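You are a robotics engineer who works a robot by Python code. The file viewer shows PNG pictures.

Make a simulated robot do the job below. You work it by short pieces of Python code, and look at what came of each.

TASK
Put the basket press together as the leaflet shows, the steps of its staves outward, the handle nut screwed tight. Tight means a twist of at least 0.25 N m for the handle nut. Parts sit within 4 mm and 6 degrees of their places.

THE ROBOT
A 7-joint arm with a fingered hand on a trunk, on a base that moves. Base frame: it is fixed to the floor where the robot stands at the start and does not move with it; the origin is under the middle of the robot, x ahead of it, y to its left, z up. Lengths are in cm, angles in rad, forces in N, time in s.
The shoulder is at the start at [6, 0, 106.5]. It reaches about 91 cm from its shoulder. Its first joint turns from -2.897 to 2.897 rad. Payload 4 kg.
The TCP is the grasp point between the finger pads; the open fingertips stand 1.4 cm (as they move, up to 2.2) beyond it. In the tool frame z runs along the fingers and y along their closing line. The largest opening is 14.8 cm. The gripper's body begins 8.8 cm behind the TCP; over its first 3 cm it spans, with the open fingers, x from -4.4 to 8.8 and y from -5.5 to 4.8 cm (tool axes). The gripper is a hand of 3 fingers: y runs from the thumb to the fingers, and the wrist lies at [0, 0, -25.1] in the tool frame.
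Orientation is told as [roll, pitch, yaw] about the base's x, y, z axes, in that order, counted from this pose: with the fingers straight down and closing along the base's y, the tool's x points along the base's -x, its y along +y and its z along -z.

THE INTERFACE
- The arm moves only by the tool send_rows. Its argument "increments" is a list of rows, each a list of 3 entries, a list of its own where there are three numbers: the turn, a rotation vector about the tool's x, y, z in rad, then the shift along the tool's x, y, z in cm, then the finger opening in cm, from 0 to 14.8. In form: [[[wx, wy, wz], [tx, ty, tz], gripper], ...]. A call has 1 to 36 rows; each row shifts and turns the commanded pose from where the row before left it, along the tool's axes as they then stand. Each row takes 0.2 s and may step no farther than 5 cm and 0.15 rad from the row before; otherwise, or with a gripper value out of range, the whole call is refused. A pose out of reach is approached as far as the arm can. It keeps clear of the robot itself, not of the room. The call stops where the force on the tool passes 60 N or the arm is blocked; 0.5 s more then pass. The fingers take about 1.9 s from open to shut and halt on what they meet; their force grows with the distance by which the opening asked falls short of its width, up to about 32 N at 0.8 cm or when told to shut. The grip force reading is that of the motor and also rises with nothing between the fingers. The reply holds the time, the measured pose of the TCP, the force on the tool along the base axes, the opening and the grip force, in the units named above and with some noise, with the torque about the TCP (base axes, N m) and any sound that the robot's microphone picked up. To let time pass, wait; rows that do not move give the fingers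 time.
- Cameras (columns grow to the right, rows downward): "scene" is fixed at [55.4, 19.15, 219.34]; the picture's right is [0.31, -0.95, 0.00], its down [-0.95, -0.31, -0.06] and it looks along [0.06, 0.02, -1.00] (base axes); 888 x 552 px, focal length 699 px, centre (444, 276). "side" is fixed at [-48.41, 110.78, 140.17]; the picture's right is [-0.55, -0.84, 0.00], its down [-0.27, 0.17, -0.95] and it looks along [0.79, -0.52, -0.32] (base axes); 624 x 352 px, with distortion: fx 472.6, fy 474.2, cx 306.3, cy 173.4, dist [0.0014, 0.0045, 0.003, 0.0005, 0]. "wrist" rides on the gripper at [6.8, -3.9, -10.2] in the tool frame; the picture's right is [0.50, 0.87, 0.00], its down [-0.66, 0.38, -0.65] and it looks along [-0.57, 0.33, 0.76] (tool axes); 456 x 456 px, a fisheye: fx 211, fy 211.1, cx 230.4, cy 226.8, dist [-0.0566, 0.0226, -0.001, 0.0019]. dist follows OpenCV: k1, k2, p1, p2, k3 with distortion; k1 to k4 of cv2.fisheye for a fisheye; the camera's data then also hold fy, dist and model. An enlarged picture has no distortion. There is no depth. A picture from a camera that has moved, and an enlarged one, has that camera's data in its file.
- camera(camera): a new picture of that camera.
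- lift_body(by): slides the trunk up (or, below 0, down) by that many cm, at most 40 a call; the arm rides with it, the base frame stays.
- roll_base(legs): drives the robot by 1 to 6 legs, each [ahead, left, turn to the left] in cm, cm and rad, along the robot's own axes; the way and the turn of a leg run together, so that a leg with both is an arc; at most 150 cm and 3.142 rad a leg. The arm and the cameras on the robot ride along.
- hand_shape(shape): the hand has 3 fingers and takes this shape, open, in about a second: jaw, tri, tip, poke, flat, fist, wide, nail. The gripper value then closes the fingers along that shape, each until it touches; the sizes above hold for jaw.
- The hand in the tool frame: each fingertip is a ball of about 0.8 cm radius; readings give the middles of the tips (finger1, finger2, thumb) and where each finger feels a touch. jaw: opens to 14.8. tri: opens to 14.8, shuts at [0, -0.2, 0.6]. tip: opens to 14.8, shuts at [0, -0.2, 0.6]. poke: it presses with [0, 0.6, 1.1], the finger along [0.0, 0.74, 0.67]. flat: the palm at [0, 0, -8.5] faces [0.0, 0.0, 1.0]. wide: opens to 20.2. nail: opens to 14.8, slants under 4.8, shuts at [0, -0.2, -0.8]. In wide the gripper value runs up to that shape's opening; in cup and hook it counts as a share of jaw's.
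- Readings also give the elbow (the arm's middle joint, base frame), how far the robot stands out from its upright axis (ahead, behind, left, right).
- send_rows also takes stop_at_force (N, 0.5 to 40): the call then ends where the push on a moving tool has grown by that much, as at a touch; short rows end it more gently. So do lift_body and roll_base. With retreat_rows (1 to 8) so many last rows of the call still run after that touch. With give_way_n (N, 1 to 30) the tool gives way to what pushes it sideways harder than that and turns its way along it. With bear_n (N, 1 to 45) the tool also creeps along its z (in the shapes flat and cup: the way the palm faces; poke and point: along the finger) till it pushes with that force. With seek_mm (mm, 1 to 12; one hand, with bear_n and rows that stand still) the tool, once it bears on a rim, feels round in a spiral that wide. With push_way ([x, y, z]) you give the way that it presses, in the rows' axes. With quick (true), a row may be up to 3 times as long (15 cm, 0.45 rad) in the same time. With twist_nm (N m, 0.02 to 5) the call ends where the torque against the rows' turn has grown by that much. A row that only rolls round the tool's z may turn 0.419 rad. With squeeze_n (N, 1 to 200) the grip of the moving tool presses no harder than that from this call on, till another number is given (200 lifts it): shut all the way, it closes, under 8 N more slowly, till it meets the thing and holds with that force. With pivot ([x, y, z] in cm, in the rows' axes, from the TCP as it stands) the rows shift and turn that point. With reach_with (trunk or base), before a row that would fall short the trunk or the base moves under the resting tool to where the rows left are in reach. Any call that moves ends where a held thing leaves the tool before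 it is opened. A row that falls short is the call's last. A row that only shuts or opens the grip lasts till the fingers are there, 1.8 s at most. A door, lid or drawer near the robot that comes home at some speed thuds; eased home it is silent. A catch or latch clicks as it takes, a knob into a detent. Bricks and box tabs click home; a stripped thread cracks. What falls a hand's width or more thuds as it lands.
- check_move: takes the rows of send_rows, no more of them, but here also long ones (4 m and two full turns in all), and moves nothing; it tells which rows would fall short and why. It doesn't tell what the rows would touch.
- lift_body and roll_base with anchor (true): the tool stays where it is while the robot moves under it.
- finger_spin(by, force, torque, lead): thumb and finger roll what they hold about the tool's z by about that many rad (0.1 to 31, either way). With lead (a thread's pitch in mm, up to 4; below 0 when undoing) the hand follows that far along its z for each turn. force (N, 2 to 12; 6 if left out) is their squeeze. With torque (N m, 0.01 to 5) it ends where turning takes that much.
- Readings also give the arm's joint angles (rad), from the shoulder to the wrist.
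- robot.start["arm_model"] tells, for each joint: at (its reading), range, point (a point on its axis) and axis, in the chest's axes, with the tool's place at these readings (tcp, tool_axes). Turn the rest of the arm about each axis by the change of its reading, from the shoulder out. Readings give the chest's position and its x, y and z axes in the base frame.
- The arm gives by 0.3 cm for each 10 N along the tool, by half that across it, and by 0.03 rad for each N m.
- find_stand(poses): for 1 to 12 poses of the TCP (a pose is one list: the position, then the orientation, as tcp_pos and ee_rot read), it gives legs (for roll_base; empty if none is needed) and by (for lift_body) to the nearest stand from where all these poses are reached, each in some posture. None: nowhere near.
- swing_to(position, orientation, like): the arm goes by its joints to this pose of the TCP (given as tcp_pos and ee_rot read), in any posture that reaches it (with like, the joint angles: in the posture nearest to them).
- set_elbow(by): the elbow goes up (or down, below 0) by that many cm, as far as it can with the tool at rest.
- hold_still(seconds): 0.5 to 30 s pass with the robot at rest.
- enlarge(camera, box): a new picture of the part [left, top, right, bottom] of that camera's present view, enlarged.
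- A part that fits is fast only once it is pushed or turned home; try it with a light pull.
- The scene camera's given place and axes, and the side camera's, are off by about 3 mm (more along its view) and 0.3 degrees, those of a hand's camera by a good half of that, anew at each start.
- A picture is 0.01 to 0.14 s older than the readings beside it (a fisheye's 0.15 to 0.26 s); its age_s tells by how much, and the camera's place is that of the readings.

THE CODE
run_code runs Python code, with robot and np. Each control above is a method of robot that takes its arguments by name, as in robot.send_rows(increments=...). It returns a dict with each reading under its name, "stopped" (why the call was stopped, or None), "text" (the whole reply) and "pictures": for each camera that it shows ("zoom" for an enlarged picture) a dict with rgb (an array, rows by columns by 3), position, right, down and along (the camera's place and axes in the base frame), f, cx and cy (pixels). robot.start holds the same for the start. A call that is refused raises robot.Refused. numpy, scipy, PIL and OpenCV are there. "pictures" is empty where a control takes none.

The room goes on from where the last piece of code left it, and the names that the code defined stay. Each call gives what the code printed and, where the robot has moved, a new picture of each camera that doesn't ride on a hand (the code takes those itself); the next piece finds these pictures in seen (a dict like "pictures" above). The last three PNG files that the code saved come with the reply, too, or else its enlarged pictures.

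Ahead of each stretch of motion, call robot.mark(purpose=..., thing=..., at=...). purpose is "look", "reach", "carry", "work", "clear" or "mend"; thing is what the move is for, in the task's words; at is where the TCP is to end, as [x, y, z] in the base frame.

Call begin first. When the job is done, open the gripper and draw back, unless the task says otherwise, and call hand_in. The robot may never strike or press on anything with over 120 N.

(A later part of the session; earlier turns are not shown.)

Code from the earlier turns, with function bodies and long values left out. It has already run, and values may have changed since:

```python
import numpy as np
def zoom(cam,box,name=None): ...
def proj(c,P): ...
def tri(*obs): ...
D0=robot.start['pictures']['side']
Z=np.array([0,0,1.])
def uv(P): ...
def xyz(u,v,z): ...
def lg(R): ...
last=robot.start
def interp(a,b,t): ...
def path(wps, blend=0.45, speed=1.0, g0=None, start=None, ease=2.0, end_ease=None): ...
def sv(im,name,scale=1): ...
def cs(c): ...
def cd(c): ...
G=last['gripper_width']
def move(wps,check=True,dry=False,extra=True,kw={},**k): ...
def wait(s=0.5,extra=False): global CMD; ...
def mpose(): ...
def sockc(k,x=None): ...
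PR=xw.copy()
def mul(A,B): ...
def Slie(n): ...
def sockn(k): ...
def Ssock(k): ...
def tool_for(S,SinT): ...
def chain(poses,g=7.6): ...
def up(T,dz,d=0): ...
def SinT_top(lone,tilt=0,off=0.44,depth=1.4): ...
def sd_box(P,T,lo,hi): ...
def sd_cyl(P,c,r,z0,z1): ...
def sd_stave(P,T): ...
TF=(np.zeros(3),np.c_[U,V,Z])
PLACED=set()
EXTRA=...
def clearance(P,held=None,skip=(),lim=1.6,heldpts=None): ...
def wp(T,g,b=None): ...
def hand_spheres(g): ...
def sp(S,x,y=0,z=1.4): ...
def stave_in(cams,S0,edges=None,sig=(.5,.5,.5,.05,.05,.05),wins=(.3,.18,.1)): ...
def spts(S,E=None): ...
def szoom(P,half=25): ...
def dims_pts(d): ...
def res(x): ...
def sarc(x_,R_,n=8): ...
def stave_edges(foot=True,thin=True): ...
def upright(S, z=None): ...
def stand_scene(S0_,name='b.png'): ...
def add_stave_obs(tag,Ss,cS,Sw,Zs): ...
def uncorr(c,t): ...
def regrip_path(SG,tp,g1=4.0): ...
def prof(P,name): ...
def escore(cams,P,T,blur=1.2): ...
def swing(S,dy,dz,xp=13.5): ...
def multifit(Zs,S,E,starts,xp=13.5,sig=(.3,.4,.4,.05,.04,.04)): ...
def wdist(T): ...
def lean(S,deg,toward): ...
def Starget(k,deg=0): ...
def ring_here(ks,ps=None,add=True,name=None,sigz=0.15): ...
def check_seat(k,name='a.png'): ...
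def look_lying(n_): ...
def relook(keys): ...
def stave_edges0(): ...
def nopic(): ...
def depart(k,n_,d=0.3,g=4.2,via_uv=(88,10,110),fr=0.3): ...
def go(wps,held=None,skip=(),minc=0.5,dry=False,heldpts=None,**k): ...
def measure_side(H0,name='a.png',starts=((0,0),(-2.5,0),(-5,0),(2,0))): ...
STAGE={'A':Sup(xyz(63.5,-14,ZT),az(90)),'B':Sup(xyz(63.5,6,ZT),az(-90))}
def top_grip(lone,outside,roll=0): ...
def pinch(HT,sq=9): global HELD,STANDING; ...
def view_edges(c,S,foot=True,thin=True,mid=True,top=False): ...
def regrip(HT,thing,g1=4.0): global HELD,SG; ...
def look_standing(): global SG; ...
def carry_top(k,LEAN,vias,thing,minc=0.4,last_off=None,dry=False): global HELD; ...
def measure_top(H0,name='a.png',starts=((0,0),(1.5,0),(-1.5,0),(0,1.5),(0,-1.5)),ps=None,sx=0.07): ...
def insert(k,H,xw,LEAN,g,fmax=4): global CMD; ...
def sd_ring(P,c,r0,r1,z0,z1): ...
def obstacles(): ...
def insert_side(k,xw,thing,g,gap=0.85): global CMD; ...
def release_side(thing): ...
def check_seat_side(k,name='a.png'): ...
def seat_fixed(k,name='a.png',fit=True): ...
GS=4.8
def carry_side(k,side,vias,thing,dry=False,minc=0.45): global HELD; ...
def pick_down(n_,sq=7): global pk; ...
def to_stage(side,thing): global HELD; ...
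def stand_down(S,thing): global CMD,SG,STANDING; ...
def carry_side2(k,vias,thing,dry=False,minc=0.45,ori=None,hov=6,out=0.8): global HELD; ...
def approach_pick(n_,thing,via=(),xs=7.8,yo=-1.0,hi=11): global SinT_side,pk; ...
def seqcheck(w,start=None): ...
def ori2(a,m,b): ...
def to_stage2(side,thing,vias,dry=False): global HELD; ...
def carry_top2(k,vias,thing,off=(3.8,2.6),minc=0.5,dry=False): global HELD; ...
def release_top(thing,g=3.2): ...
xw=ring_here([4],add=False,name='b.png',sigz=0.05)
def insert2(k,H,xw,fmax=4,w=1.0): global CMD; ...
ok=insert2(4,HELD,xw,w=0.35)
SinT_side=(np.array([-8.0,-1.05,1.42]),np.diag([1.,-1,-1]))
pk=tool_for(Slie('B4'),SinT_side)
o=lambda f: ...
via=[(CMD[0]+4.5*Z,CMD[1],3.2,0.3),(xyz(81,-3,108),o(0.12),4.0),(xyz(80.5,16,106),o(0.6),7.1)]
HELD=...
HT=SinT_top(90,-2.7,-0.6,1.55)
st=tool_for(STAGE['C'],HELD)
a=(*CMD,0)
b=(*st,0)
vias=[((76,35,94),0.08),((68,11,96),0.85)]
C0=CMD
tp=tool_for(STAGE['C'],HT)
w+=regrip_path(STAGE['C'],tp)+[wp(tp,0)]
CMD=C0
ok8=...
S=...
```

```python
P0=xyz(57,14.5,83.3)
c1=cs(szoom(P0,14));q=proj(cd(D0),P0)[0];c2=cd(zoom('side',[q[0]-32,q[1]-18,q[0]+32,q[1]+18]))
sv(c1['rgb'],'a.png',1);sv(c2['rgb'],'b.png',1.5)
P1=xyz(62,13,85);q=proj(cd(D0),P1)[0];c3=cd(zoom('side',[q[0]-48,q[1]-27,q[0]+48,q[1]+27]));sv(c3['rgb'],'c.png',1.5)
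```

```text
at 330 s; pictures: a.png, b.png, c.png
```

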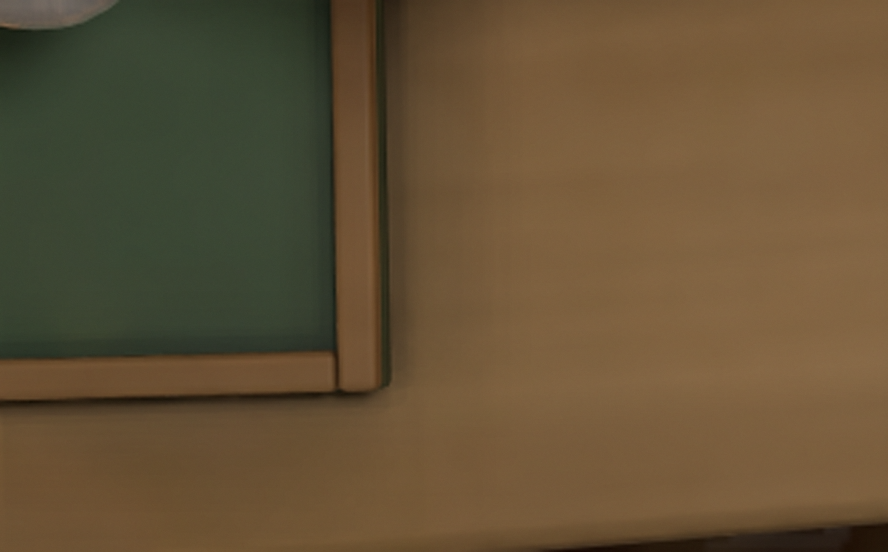

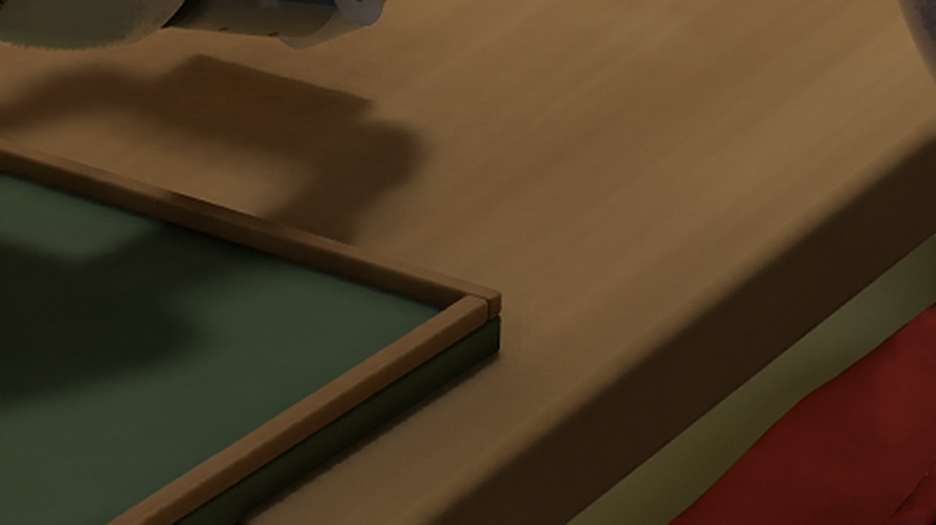

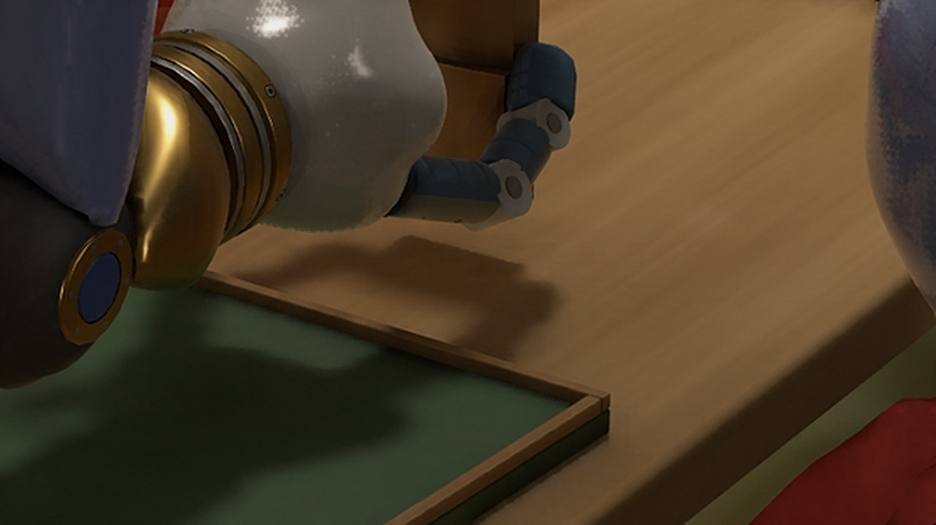

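```python
Pc=tri((c1,380,390),(c2,500/1.5,293/1.5));print(uv(Pc[0]),Pc[1])
EXTRA['wall']=lambda P:sd_box(P,TF,[56,14.5,80],[72,15.8,83.55])
def regrip_path(SG,tp,g1=4.0):
    n=SG[1][:,2];top=sp(SG,15,0,.6);a=(*CMD,G);b=(*tp,g1)
    return [(CMD[0]+3.2*n+2.0*Z,CMD[1],G,0.4),(top+7.0*n+1.5*Z,interp(a,b,0.45)[1],6.5),(top+1.5*n+4.5*Z,interp(a,b,0.92)[1],g1+.3),(tp[0]+3.6*Z,tp[1],g1)]
print(clearance([(*CMD,5.6),(*up(CMD,-1.9),8.4)]))
stand_down(S,'stave 9')
regrip(HT,'stave 9')
```

```text
[55.72 15.39 83.33] [0.04, 0.04]
{('hand', 'trayL'): (0.57, 1.0), ('hand', 'table'): (0.88, 1.0), ('hand', 'wall'): (0.67, 1.0)}
t 332.2 | uv [65.05  7.51 89.75] rot [2.038, 1.561, -2.284] F [-0.3, -0.3, -0.7] T [0.01, -0.01, 0.0] w 5.65 gf 7.3 | STOP: stopped in row 5: the force on the tool changed by as much as was asked; the commanded pose now lies on the row's line, as far along as the tool got
  >> touch : [[2.78, 1.09, 0.45], [-2.68, 0.99, 0.47], [-0.03, -3.28, 0.56]]
   foot z 81.84
t 334.7 | uv [65.05  7.51 89.78] rot [2.067, 1.562, -2.254] F [0.2, 0.3, 0.1] T [0.0, -0.02, -0.01] w 8.31 gf 0.1 
  >> mean force : [0.04, 0.05, -0.19]
   at [65.08  7.54 89.79] meas-cmd [ 0.   -0.    0.03] [-0. -1.  1.] mrad
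   scores [(np.float64(13.4), 2, 0), (np.float64(13.4), -2, 0), (np.float64(13.4), 0, 0)]
   in hand [-7.95 -1.18  1.54] [ 0.28  0.08 -0.53] foot [66.19  5.97 81.83] axis [-0.001, 0.002, 1.0] n az 90.2
   gap 1.2
18 rows; near: {'hand-table': (1.1, 0.01), 'hand-trayL': (0.44, 0.01), 'hand-standing': (0.55, 0.01), 'hand-wall': (0.7, 0.07)}
t 338.9 | uv [66.12  7.16 98.99] rot [-0.048, 0.001, 0.398] F [0.6, 0.1, -0.1] T [-0.02, 0.02, 0.0] w 3.96 gf 0.1 
   at [66.08  7.08 99.03] meas-cmd [-0.1  -0.06  0.03] [-2.  1.  3.] mrad
t 339.4 | uv [66.11  7.18 99.  ] rot [-0.05, 0.002, 0.4] F [-0.1, 0.7, 0.2] T [0.01, -0.01, 0.01] w 3.93 gf 0.0 
  >> mean force : [-0.21, -0.14, -0.08]
   stave fit: shift [ 0.01 -0.05  0.09] turn deg [-1.15 -0.   -0.  ] res 0.006 120
at 339 s; pictures: scene, side, a.png
```

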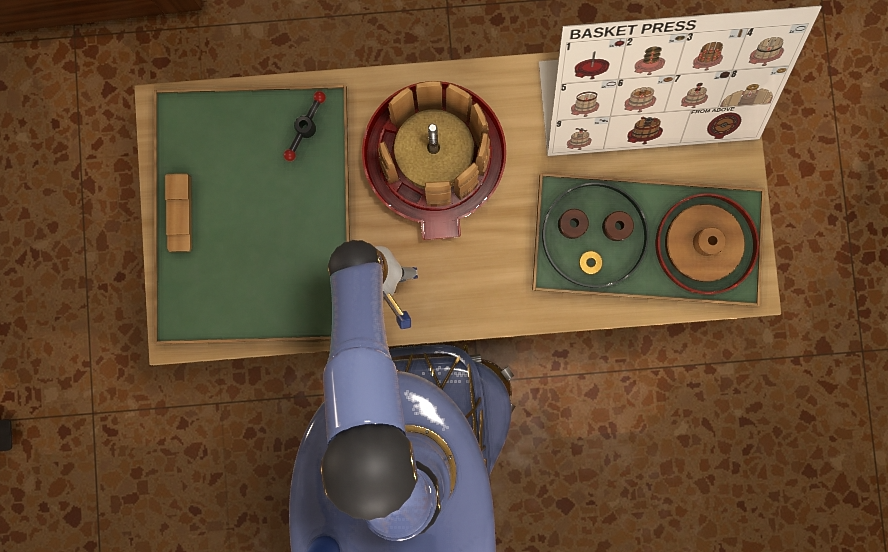

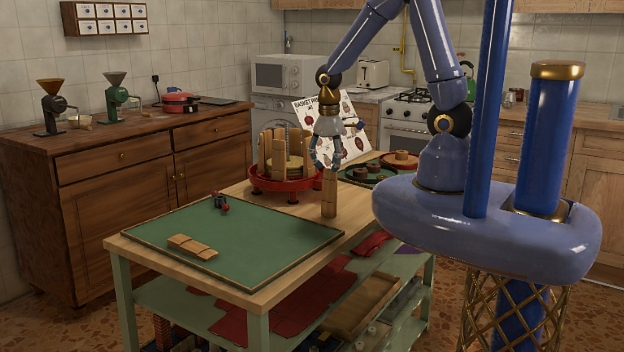

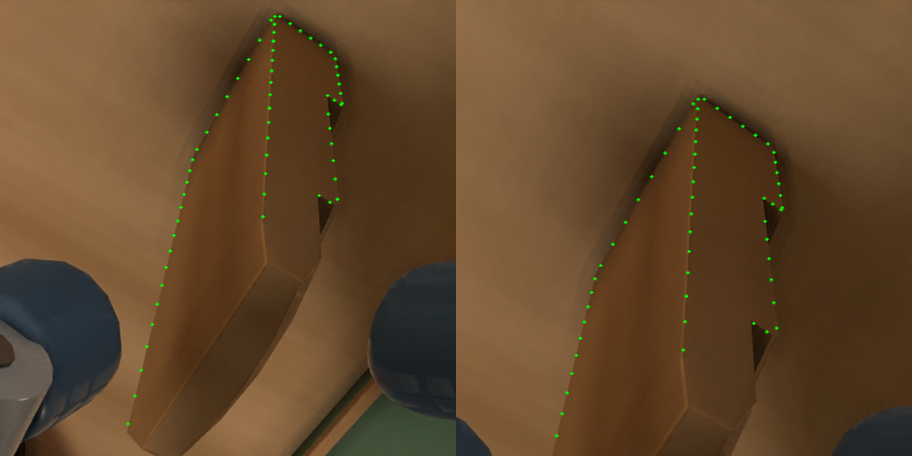

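```python
S=pinch(HT,12)
vias=[((74,9.5,106),0.3),((88,11,106),0.85)]
carry_top2(8,vias,'stave 9',dry=True)
```

```text
t 340.8 | uv [66.09  7.03 95.32] rot [-0.052, 0.004, 0.379] F [0.1, -0.3, -0.3] T [0.0, 0.01, -0.03] w 3.37 gf 0.0 
   at [66.17  7.07 95.29] meas-cmd [ 0.   -0.13 -0.11] [-3.  3.  4.] mrad
t 342.5 | uv [66.13  7.03 95.34] rot [-0.052, 0.004, 0.379] F [0.2, 0.8, -0.4] T [0.01, 0.01, 0.0] w 1.34 gf 11.6 
  tips [[0.73, 0.82, 0.34], [-0.65, 0.78, 0.29], [-0.09, -1.53, 0.56]] q [-0.047, 0.316, 0.066, 2.285, -0.134, 0.553, -1.337] chest [ 26.75   4.97 115.38] head -0.2
  >> mean force : [0.09, -0.14, 0.15]
  >> touch : [[0.65, 0.28, 0.54], [-0.58, 0.28, 0.51], [0.06, -1.0, 0.57]]
   at [66.2   7.06 95.31] meas-cmd [ 0.03 -0.07 -0.04] [-2.  1.  2.] mrad
t 343.0 | uv [66.13  7.03 95.34] rot [-0.052, 0.004, 0.379] F [-0.2, 0.2, 0.6] T [0.01, -0.01, 0.0] w 1.45 gf 12.3 
  >> mean force : [-0.04, -0.16, -0.16]
  >> touch : [[0.6, 0.27, 0.47], [-0.62, 0.1, 0.55], [-0.03, -1.17, 0.55]]
   scores [(np.float64(13.9), 3, -1), (np.float64(13.9), 3, 1), (np.float64(13.9), 1.5, -1), (np.float64(13.8), 1.5, 1)]
   foot [66.14  6.44 81.87] axis [0.002, -0.03, 1.0] n az 89.3 | in tool: grip [ 0.02 -0.43 -0.04] axis [0.0, -0.08, -0.997]
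13 rows; near: {'held-pan': (1.37, 1.0)}
ok 13 rows
at 343 s; pictures: scene, side, a.png
```

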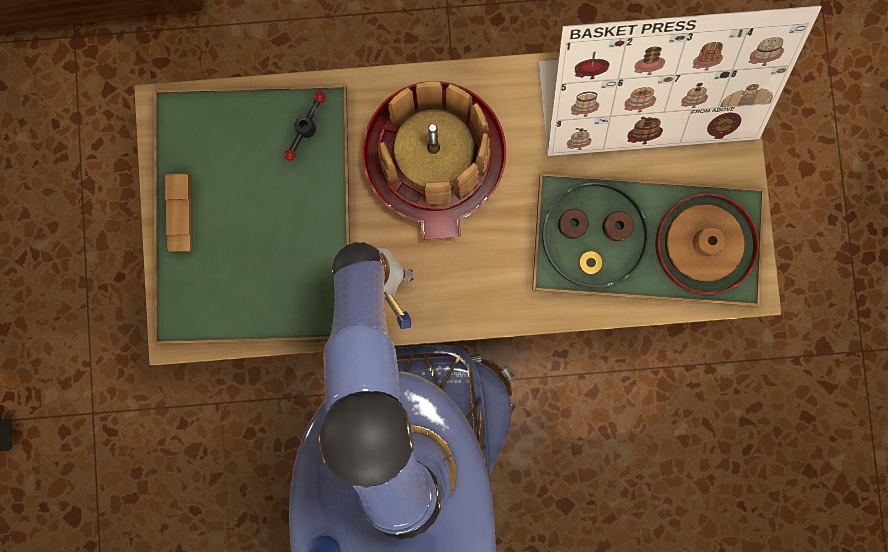

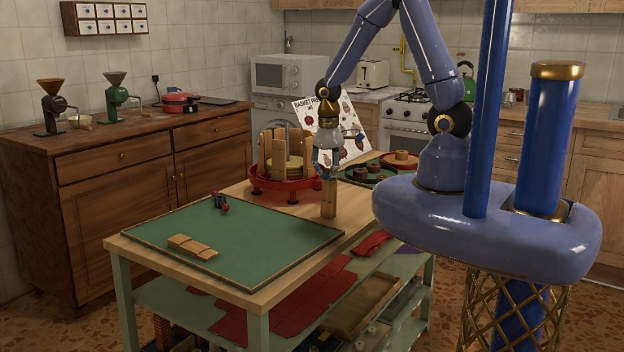

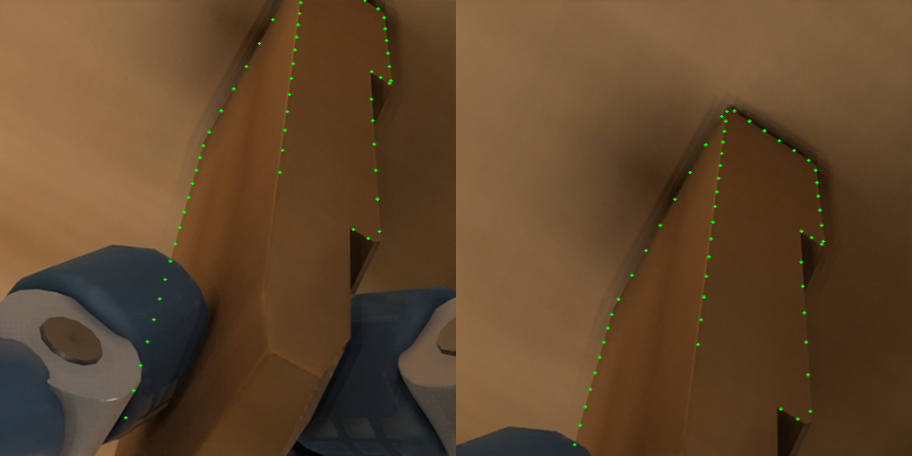

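```python
S=carry_top2(8,vias,'stave 9')
xw=ring_here([8],add=False,name='b.png',sigz=0.05)
```

```text
13 rows; near: {'held-pan': (1.37, 1.0)}
t 346.0 | uv [ 92.51   7.49 105.02] rot [-0.078, -0.003, 0.089] F [0.1, 1.3, 0.3] T [-0.04, -0.01, -0.02] w 1.39 gf 12.1 
  >> touch : [[0.75, 0.15, 0.6], [-0.71, 0.12, 0.58], [-0.04, -1.05, 0.67]]
   at [ 92.58   7.5  105.07] meas-cmd [-0.34 -0.2   0.28] [ 2. -5.  1.] mrad
t 346.5 | uv [ 92.5    7.52 105.01] rot [-0.078, -0.004, 0.089] F [0.4, -0.5, -0.4] T [-0.02, 0.01, 0.02] w 1.39 gf 12.0 
  >> mean force : [-0.12, 0.05, -0.84]
  >> touch : [[0.84, 0.13, 0.5], [-0.68, 0.18, 0.63], [-0.02, -1.07, 0.49]]
   scores [(np.float64(11.7), 0, -1), (np.float64(11.7), 0, 1), (np.float64(11.7), -3, -1), (np.float64(11.7), -1.5, -1)]
   foot [92.28  6.31 91.65] axis [-0.004, 0.012, 1.0] n az 72.5 | in tool: grip [ 0.02 -0.51 -0.04] axis [0.002, -0.067, -0.998]
   ring [89.3  -3.54 89.37] 23.13 0.007 41 vs [89.41 -3.46 89.37]
at 346 s; pictures: scene, side, a.png, b.png
```

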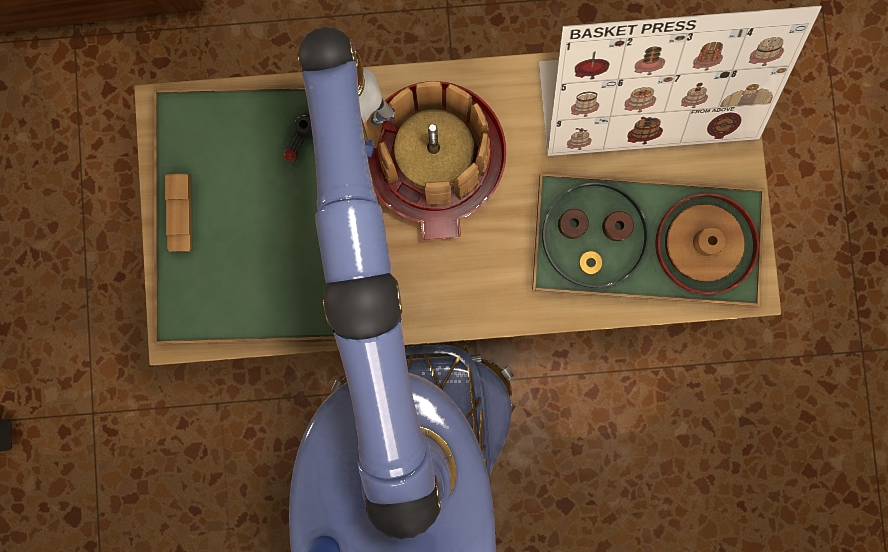

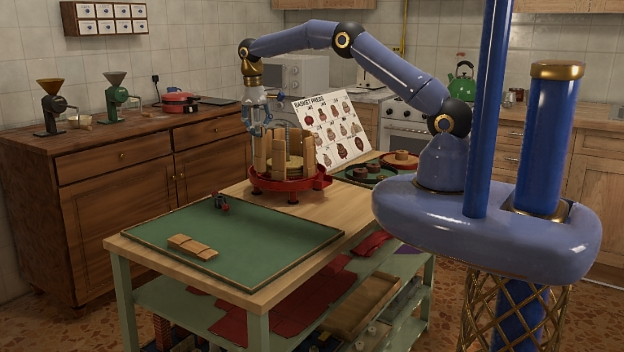

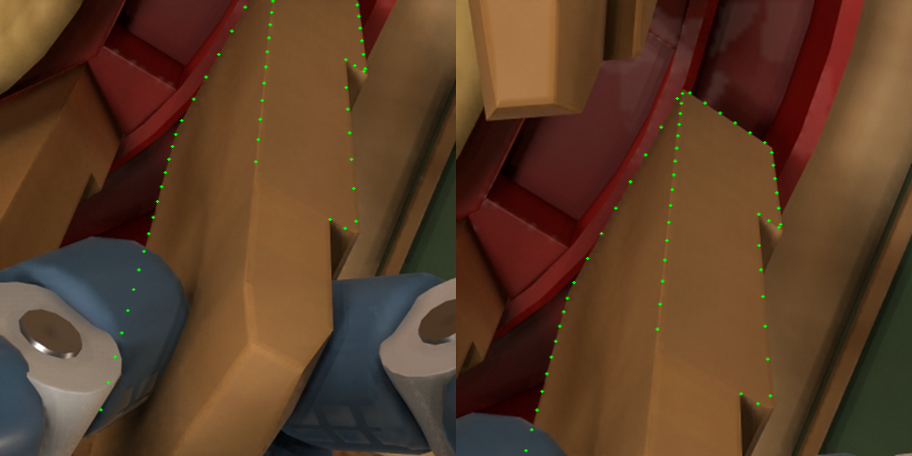

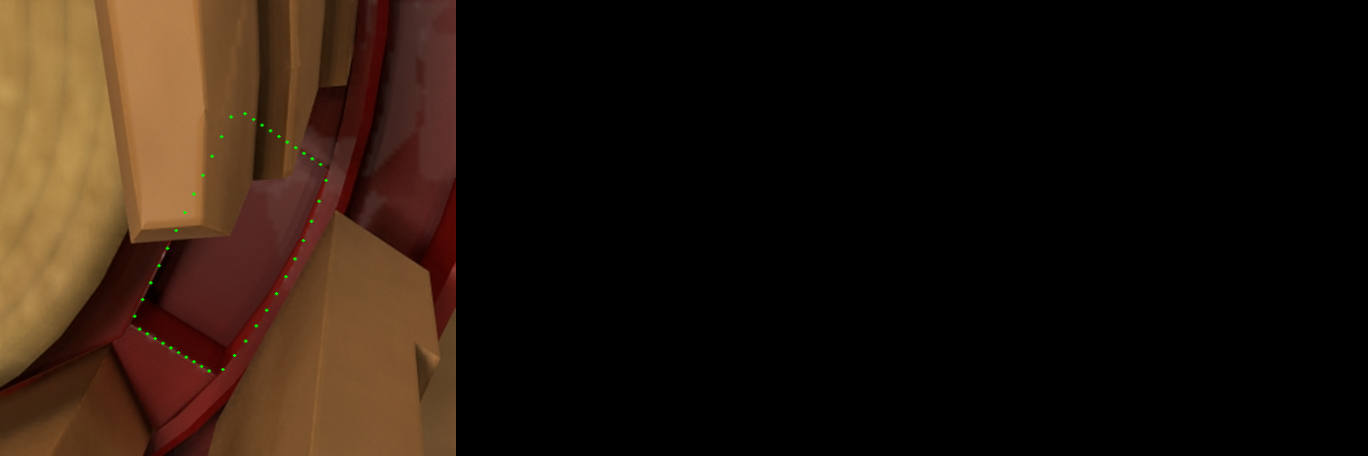

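```python
ok=insert2(8,HELD,xw,w=1.0)
if ok:
    release_top('stave 9',3.6);PLACED.add(8);wait(0.5);check_seat(8)
relook(['B5'])
for xs in (8.0,8.5,8.8):
    pk=tool_for(Slie('B5'),(np.array([-xs,-1.0,1.42]),np.diag([1.,-1,-1])));print(xs,uv(pk[0]),[wdist(up(pk,d)) for d in (-.45,3.2,6,10)])
```

```text
socket shift [-0.12 -0.08  0.  ]
{('hand', 'stave7'): (1.03, 1.0), ('hand', 'stave9'): (1.14, 1.0)}
t 349.8 | uv [ 92.26   5.37 100.81] rot [-0.069, 0.006, 0.092] F [0.2, -0.5, -0.5] T [0.01, 0.03, 0.0] w 1.4 gf 11.4 | STOP: stopped in row 9: the force on the tool changed by as much as was asked; the commanded pose now lies on the row's line, as far along as the tool got
  >> touch : [[0.77, 0.1, 0.54], [-0.75, 0.17, 0.57], [0.01, -1.12, 0.55]]
   foot z 87.39 socket floor 87.57
t 351.6 | uv [ 92.29   5.38 100.78] rot [-0.069, 0.006, 0.092] F [1.3, 0.8, -0.7] T [-0.02, 0.01, 0.03] w 3.56 gf 0.0 
  >> mean force : [-0.23, -0.25, 0.18]
   at [ 92.33   5.4  100.79] meas-cmd [ 0.02  0.01 -0.03] [-0. -0. -0.] mrad
t 352.1 | uv [ 92.29   5.38 100.78] rot [-0.069, 0.006, 0.092] F [0.9, 0.1, -0.4] T [-0.02, -0.04, 0.02] w 3.57 gf 0.0 
  >> mean force : [-0.29, 0.15, 0.35]
   scores [(np.float64(11.0), 0, 0), (np.float64(10.9), -2, 0), (np.float64(10.4), 0, 2), (np.float64(10.1), 0, -2)]
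   seat 8 foot (up,tang,rad) [ 0.04 -0.65 -0.12] turn deg [ 0.81 -0.76  2.68]
B5 moved [-0.02  0.   -0.  ] -0.01 0.009 44 used
8.0 [82.24 48.19 84.29] [66.03, 65.77, 65.71, 65.84]
8.5 [81.74 48.21 84.29] [65.67, 65.41, 65.35, 65.48]
8.8 [81.44 48.23 84.29] [65.46, 65.2, 65.14, 65.26]
at 352 s; pictures: scene, side, a.png
```

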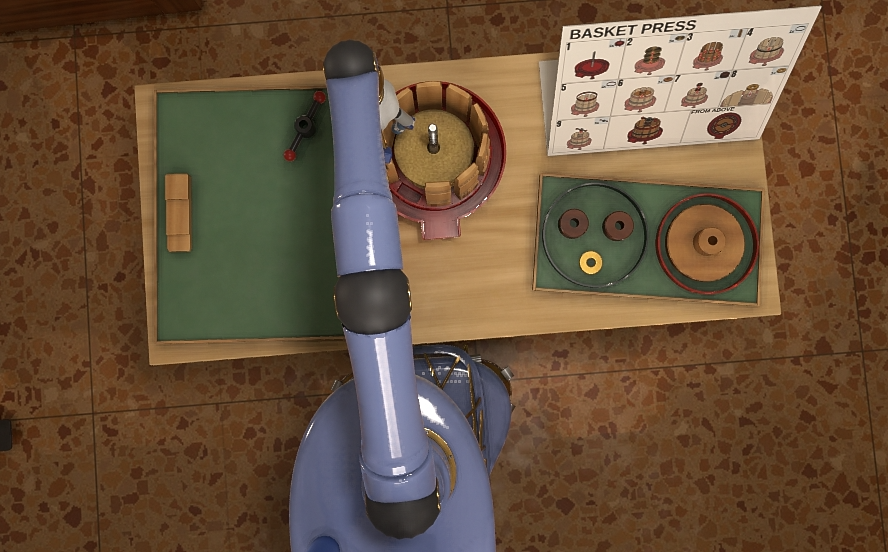

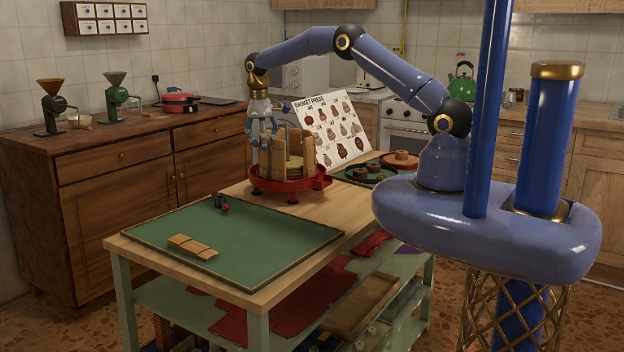

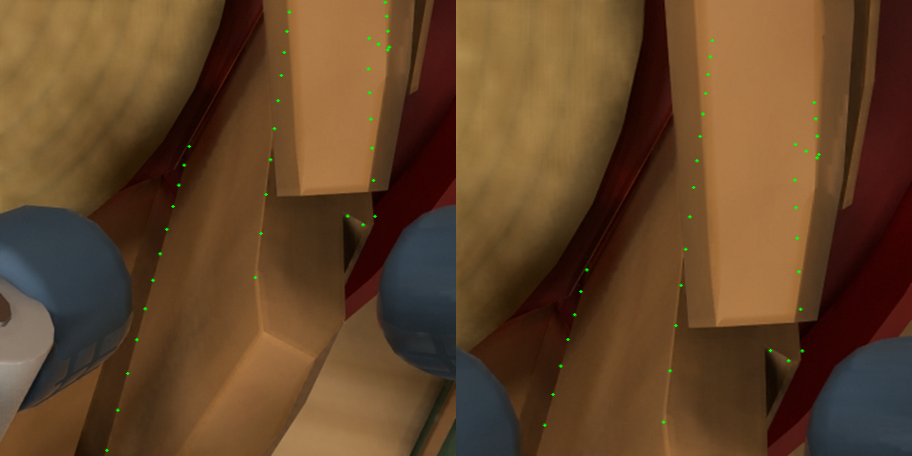

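```python
SinT_side=(np.array([-8.6,-1.0,1.42]),np.diag([1.,-1,-1]));pk=tool_for(Slie('B5'),SinT_side)
a=(*CMD,0);b=(*pk,0);o=lambda f:interp(a,b,f)[1]
via=[(CMD[0]+4.5*Z,CMD[1],3.6,0.3),(xyz(89,14,107),o(0.2),5.0)]
approach_pick('B5','stave 10',via=via,xs=8.6,yo=-1.0,hi=9)
seat_fixed(8,'b.png')
if not last['stopped']:
    HELD=pick_down('B5');print(HELD[0],np.degrees(lg(SinT_side[1].T@HELD[1])))
    vias=[((76,42,94),0.06),((68,11,96.5),0.85)]
    S=to_stage2('C','stave 10',vias)
```

```text
15 rows; near: {'hand-spindle': (1.59, 0.05), 'hand-stave7': (1.39, 0.07), 'hand-stave8': (0.39, 0.07), 'hand-stave9': (1.27, 0.02), 'hand-B5': (1.42, 1.0)}
t 355.6 | uv [81.58 47.91 87.12] rot [-0.001, -0.003, 0.336] F [0.1, -0.6, 0.0] T [-0.01, 0.01, 0.01] w 6.93 gf 0.2 
   at [81.57 47.9  87.18] meas-cmd [-0.07 -0.32 -0.31] [-1. -4. -8.] mrad
t 356.1 | uv [81.59 47.94 87.07] rot [-0.001, -0.003, 0.334] F [-0.3, -0.5, 0.6] T [-0.02, -0.05, 0.01] w 6.93 gf 0.0 
  >> mean force : [-0.2, 0.19, -0.19]
   stave fit: shift [-0.11  0.12 -0.  ] turn deg [ 0.   -0.   -0.08] res 0.005 50
t 358.3 | uv [81.82 48.32 84.29] rot [-0.001, -0.001, 0.336] F [-0.6, -0.7, 1.1] T [0.01, 0.02, 0.0] w 7.01 gf 0.0 | STOP: stopped in row 5: the force on the tool changed by as much as was asked; the commanded pose now lies on the row's line, as far along as the tool got
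  >> touch : [[3.8, 2.2, 1.47], None, None]
t 359.6 | uv [81.83 48.34 84.27] rot [-0.001, -0.003, 0.336] F [-0.1, 1.3, -0.3] T [0.0, 0.03, 0.05] w 5.45 gf 7.1 
  tips [[2.7, 1.77, 0.52], [-2.61, 1.85, 0.49], [0.04, -3.69, 0.64]] q [-0.691, 1.424, 0.154, 0.492, -0.166, 1.23, -0.747] chest [ 26.75   4.99 115.39] head -0.2
  >> mean force : [-0.18, 0.13, 0.31]
  >> touch : [[2.75, 1.2, 0.51], [-2.61, 1.1, 0.47], [0.03, -3.16, 0.58]]
   at [81.86 48.32 84.31] meas-cmd [ 0.01  0.03 -0.03] [-1. -2. -0.] mrad
[-8.45 -1.14  1.47] [-0.1  -0.21  0.29]
23 rows; near: {'hand-table': (1.22, 0.01), 'held-table': (1.14, 0.01)}
t 364.6 | uv [65.13  7.43 92.29] rot [-0.162, 1.565, 1.806] F [-0.1, 0.2, -1.2] T [0.03, 0.03, -0.01] w 5.49 gf 6.8 
  >> touch : [[2.72, 1.09, 0.49], [-2.66, 1.03, 0.49], [0.07, -3.34, 0.65]]
   at [65.11  7.47 92.29] meas-cmd [0.29 0.03 0.04] [3. 4. 3.] mrad
t 365.1 | uv [65.14  7.45 92.3 ] rot [-0.199, 1.562, 1.769] F [0.7, -0.4, -0.2] T [-0.03, 0.03, 0.02] w 5.49 gf 6.9 
  >> mean force : [-0.44, -0.19, -0.98]
  >> touch : [[2.71, 1.13, 0.47], [-2.64, 1.09, 0.5], [-0.03, -3.29, 0.65]]
   scores [(np.float64(13.7), 0, 0), (np.float64(13.6), 2, 0), (np.float64(13.6), -5, 0), (np.float64(13.6), -2.5, 0)]
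   in hand [-8.76 -1.09  2.09] [-0.11 -2.25 -0.34] foot [66.23  5.48 83.52] axis [-0.007, 0.03, 1.0] n az 90.1
at 365 s; pictures: scene, side, b.png, a.png
```

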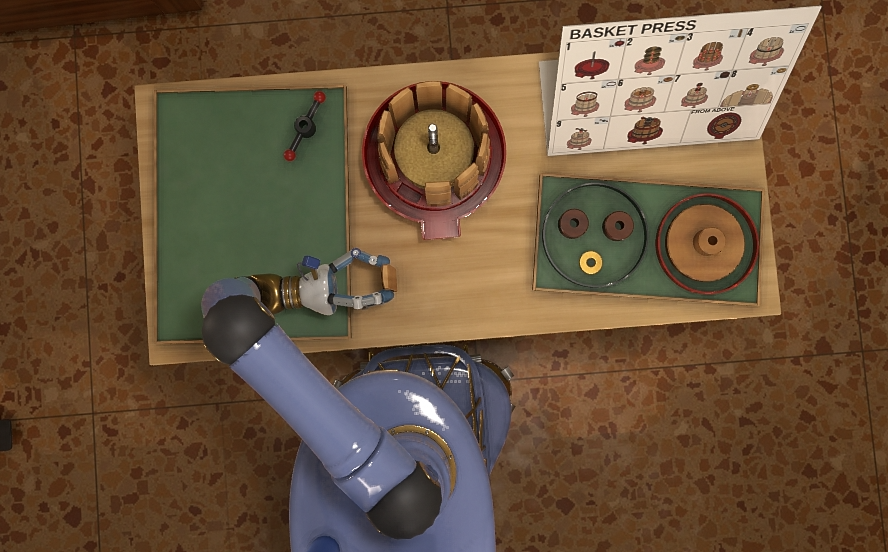

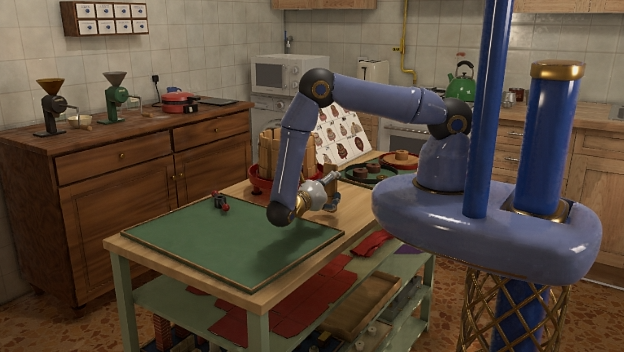

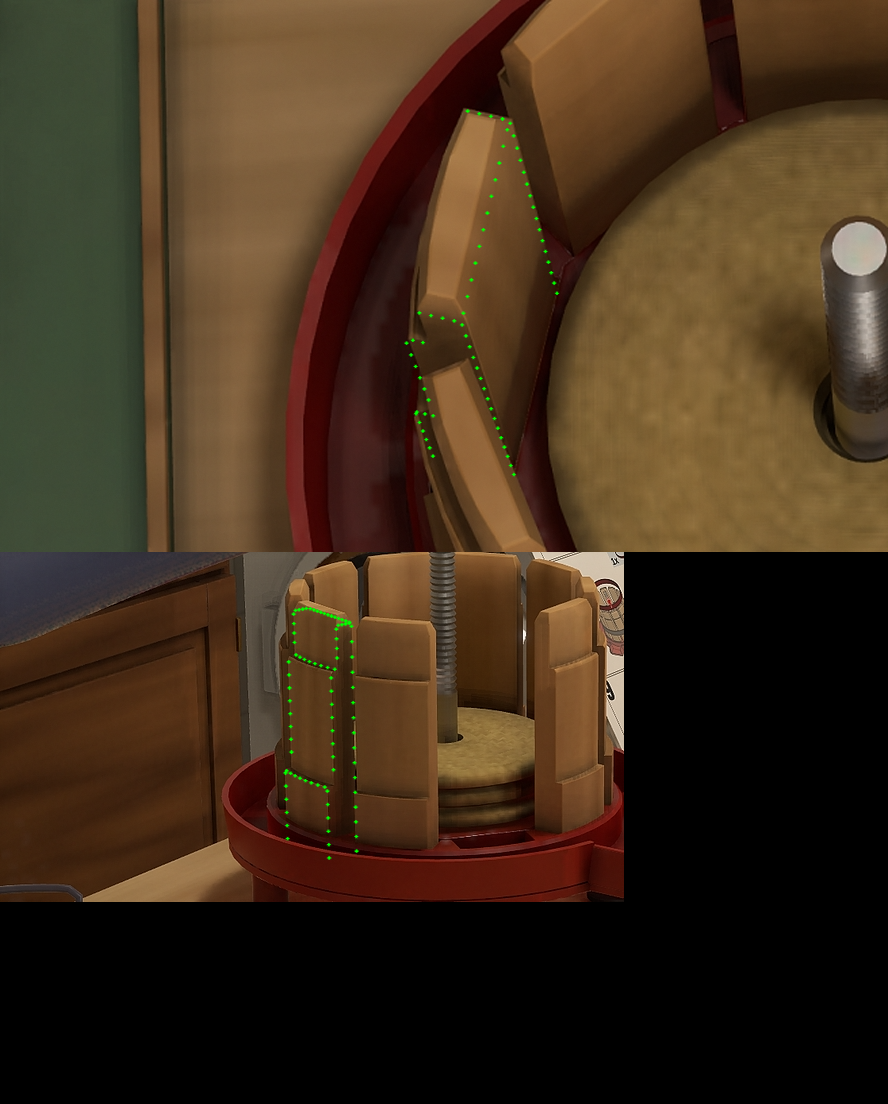

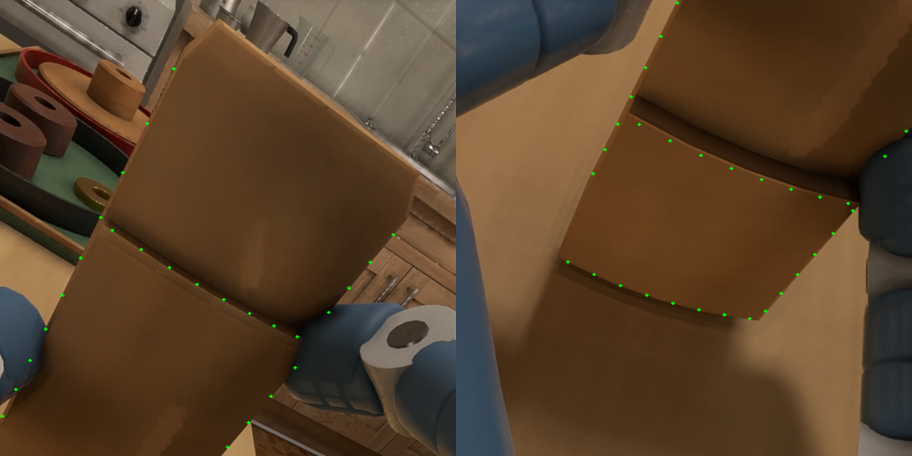

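```python
stand_down(S,'stave 10')
HT=SinT_top(90,-3.2,-0.6,1.55)
regrip(HT,'stave 10')
```

```text
t 366.8 | uv [65.3   6.86 90.7 ] rot [0.042, 1.534, 2.008] F [-1.0, -0.2, -0.5] T [0.0, 0.04, 0.02] w 5.49 gf 7.2 | STOP: stopped in row 5: the force on the tool changed by as much as was asked; the commanded pose now lies on the row's line, as far along as the tool got
  >> touch : [[2.85, 1.06, 0.55], [-2.58, 1.07, 0.54], [-0.1, -3.33, 0.58]]
   foot z 81.78
t 369.1 | uv [65.3   6.87 90.72] rot [0.046, 1.536, 2.013] F [-0.7, -0.8, -0.5] T [0.0, -0.02, 0.02] w 8.25 gf 0.0 
  >> mean force : [-0.13, 0.1, -0.13]
   at [65.29  6.92 90.64] meas-cmd [0.   0.01 0.02] [-1.  0.  0.] mrad
   scores [(np.float64(13.5), 0, 0), (np.float64(13.5), 2, 0), (np.float64(13.4), -2, 0)]
   in hand [-8.72 -1.1   2.07] [-0.03 -2.65  0.  ] foot [66.38  5.16 81.85] axis [0.002, 0.011, 1.0] n az 90.2
   gap 1.1
18 rows; near: {'hand-trayL': (1.52, 0.01), 'hand-standing': (0.56, 0.01)}
t 373.1 | uv [66.15  6.52 99.  ] rot [-0.059, 0.001, 0.394] F [0.1, -0.3, -0.9] T [0.01, -0.03, 0.01] w 4.0 gf 0.1 
   at [66.18  6.46 99.03] meas-cmd [-0.19  0.12  0.03] [-2. -0. -1.] mrad
t 373.6 | uv [66.17  6.54 99.01] rot [-0.059, 0.001, 0.396] F [0.8, -0.1, 0.1] T [0.01, -0.01, 0.0] w 4.0 gf 0.1 
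  >> mean force : [-0.38, -0.2, 0.01]
   stave fit: shift [0.   0.04 0.24] turn deg [-0.75 -0.   -0.  ] res 0.006 120
at 374 s; pictures: scene, side, a.png
```

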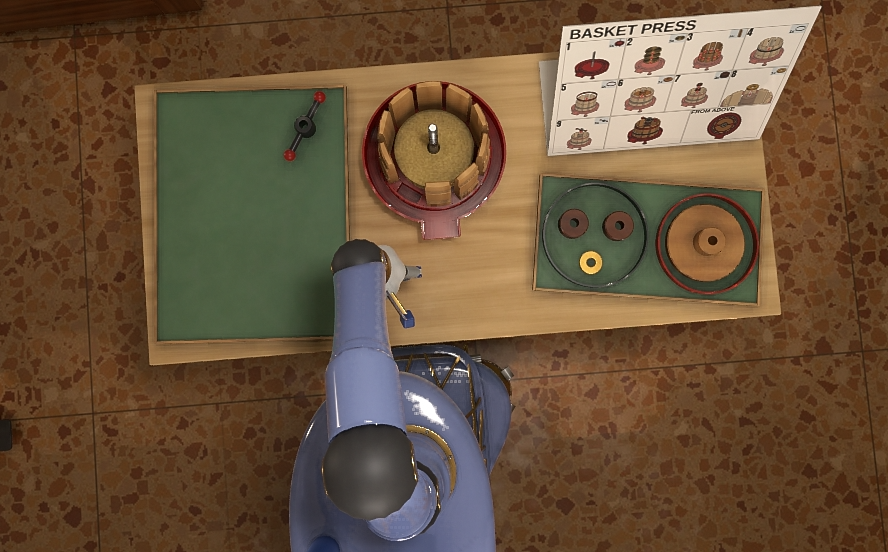

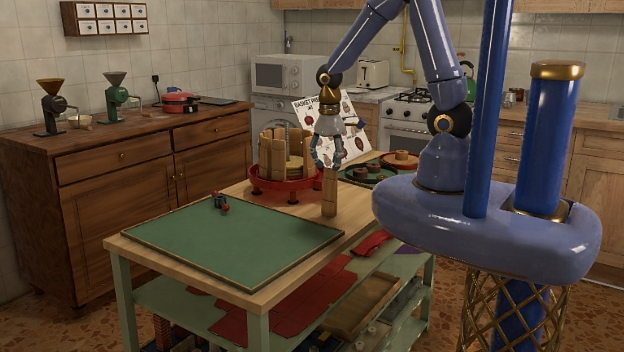

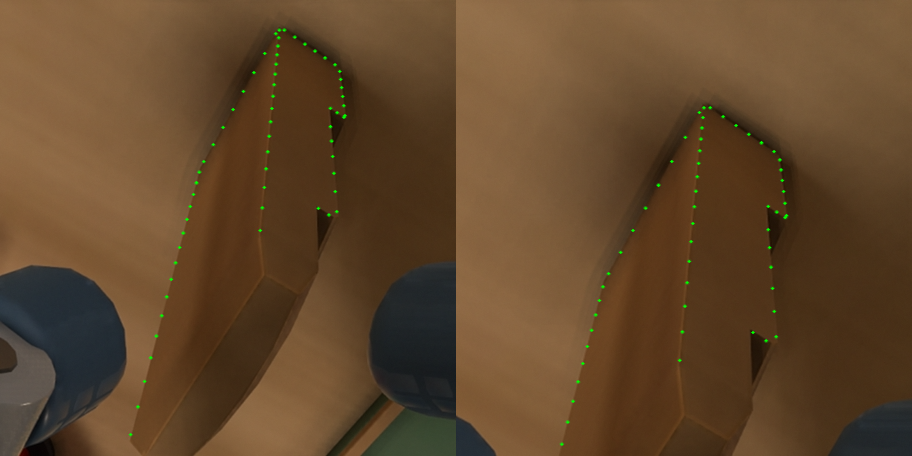

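```python
S=pinch(HT,12)
S=carry_top2(6,[((70,6,105.5),0.35),((77,5,105.2),0.92)],'stave 10')
xw=ring_here([6],add=False,name='b.png',sigz=0.05)
```

```text
t 374.9 | uv [66.3   6.51 95.28] rot [-0.058, 0.001, 0.387] F [0.4, -0.4, -1.3] T [0.01, 0.02, -0.01] w 3.43 gf 0.1 
   at [66.36  6.48 95.29] meas-cmd [-0.04  0.02 -0.11] [-2.  1.  5.] mrad
t 376.5 | uv [66.3   6.51 95.27] rot [-0.058, -0.001, 0.387] F [1.0, 1.0, 0.0] T [0.03, -0.01, -0.02] w 1.62 gf 11.8 
  tips [[0.68, 0.86, 0.29], [-0.7, 0.84, 0.35], [0.04, -1.56, 0.62]] q [-0.044, 0.319, 0.056, 2.281, -0.145, 0.553, -1.351] chest [ 26.75   4.97 115.38] head -0.2
  >> mean force : [0.13, 0.11, 0.37]
  >> touch : [[0.6, 0.31, 0.45], [-0.59, 0.27, 0.33], [0.01, -1.02, 0.52]]
   at [66.37  6.47 95.29] meas-cmd [-0.02  0.   -0.06] [-1. -1.  3.] mrad
t 377.0 | uv [66.31  6.51 95.27] rot [-0.058, -0.001, 0.387] F [0.8, 0.2, -0.1] T [0.0, 0.01, 0.04] w 1.55 gf 12.2 
  >> mean force : [-0.14, -0.32, -0.24]
  >> touch : [[0.53, 0.23, 0.5], [-0.64, 0.16, 0.47], [0.0, -1.06, 0.56]]
   scores [(np.float64(13.9), 3, -1), (np.float64(13.8), 3, 1), (np.float64(13.8), 1.5, -1), (np.float64(13.8), 1.5, 1)]
   foot [66.32  5.54 81.86] axis [0.007, -0.008, 1.0] n az 89.1 | in tool: grip [-0.05 -0.44 -0.05] axis [-0.008, -0.066, -0.998]
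14 rows; near: {'held-pan': (1.37, 1.0)}
t 380.4 | uv [ 79.82   3.08 104.76] rot [-0.062, -0.006, 1.352] F [0.8, -0.1, -2.1] T [0.0, 0.0, -0.01] w 1.52 gf 12.0 
  >> touch : [[0.72, 0.12, 0.49], [-0.75, 0.06, 0.48], [0.0, -1.21, 0.64]]
   at [ 79.8    3.08 104.74] meas-cmd [-0.04 -0.19 -0.05] [ 0.  3. -5.] mrad
t 380.9 | uv [ 79.82   3.09 104.77] rot [-0.068, -0.008, 1.353] F [-0.6, -0.6, -0.8] T [0.02, 0.04, -0.01] w 1.52 gf 11.5 
  >> mean force : [-0.05, -0.1, -0.7]
  >> touch : [[0.74, 0.0, 0.51], [-0.62, 0.13, 0.47], [-0.02, -1.19, 0.63]]
   scores [(np.float64(14.2), -1.5, 1), (np.float64(14.2), -1.5, -1), (np.float64(14.2), -3, -1), (np.float64(14.2), 0, 1)]
   foot [80.96  2.45 91.35] axis [-0.013, 0.006, 1.0] n az 144.3 | in tool: grip [-0.05 -0.53 -0.04] axis [-0.005, -0.053, -0.999]
   ring [89.38 -3.58 89.37] 23.12 0.007 42 vs [89.41 -3.46 89.37]
at 381 s; pictures: scene, side, a.png, b.png
```

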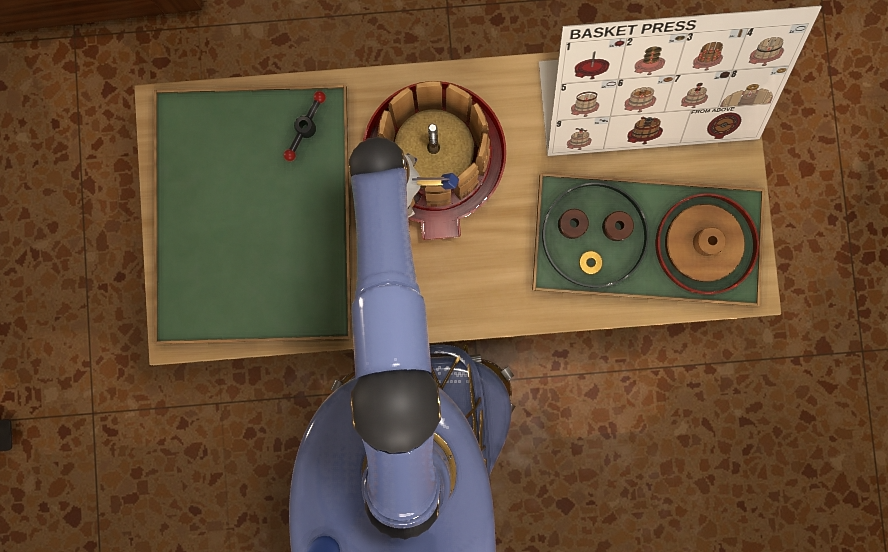

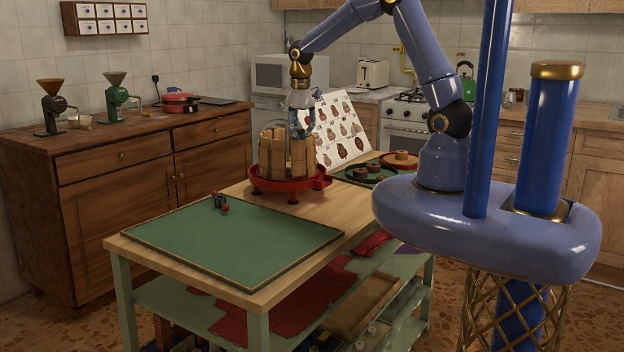

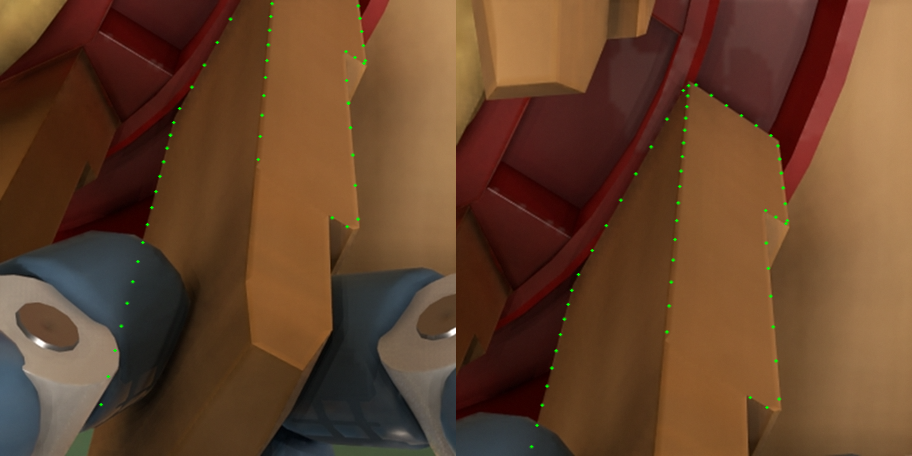

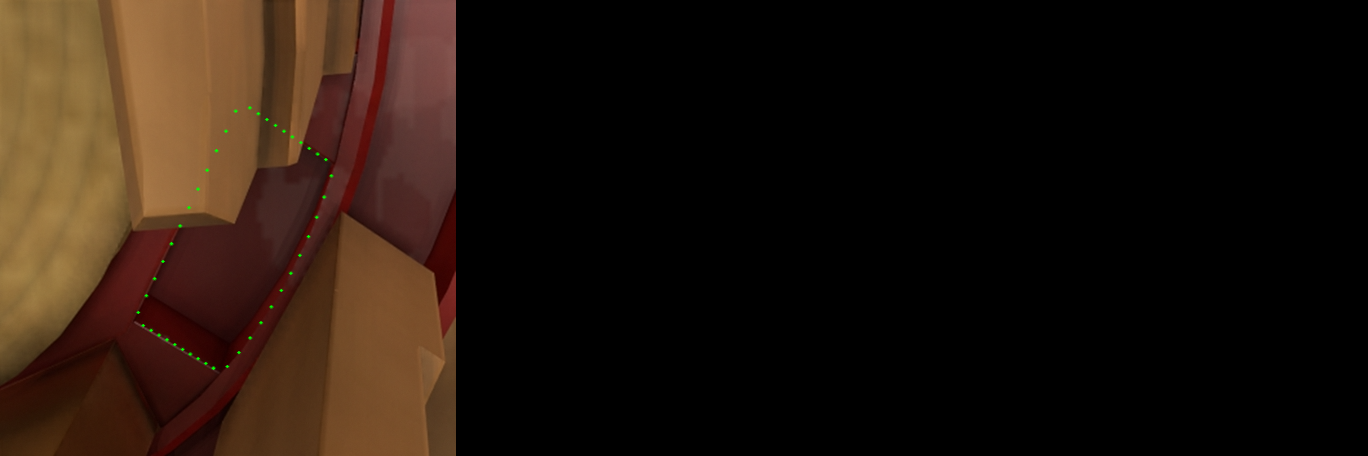

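```python
ok=insert2(6,HELD,xw,w=1.0)
if ok:
    release_top('stave 10',3.6);PLACED.add(6)
    cH=cs(szoom(xyz(72,-33.6,84),62));sv(cH['rgb'],'a.png',1.5)
    cR=cs(szoom(xyz(68.7,-55.3,84),62));sv(cR['rgb'],'b.png',1.5)
    q=proj(cd(D0),xyz(71,-43,84))[0];cS=cd(zoom('side',[q[0]-52,q[1]-29,q[0]+52,q[1]+29]));sv(cS['rgb'],'c.png',2)
```

```text
socket shift [-0.03 -0.12  0.  ]
{('hand', 'stave5'): (0.99, 1.0), ('hand', 'stave7'): (1.29, 0.88)}
t 384.2 | uv [ 82.04   1.84 100.86] rot [-0.052, -0.01, 1.361] F [-0.5, 0.4, 1.0] T [0.04, -0.02, 0.02] w 1.52 gf 12.2 | STOP: stopped in row 9: the force on the tool changed by as much as was asked; the commanded pose now lies on the row's line, as far along as the tool got
  >> touch : [[0.7, 0.08, 0.51], [-0.7, 0.1, 0.5], [0.0, -1.14, 0.54]]
   foot z 87.43 socket floor 87.57
t 385.9 | uv [ 82.04   1.84 100.84] rot [-0.046, -0.005, 1.359] F [-0.4, 0.2, 0.4] T [0.0, -0.02, 0.01] w 3.71 gf 0.0 
  >> mean force : [-0.1, -0.18, 0.19]
   at [ 82.04   1.79 100.87] meas-cmd [-0.06 -0.07 -0.  ] [-0.  9. -2.] mrad
at 386 s; pictures: scene, side, a.png, b.png, c.png
```

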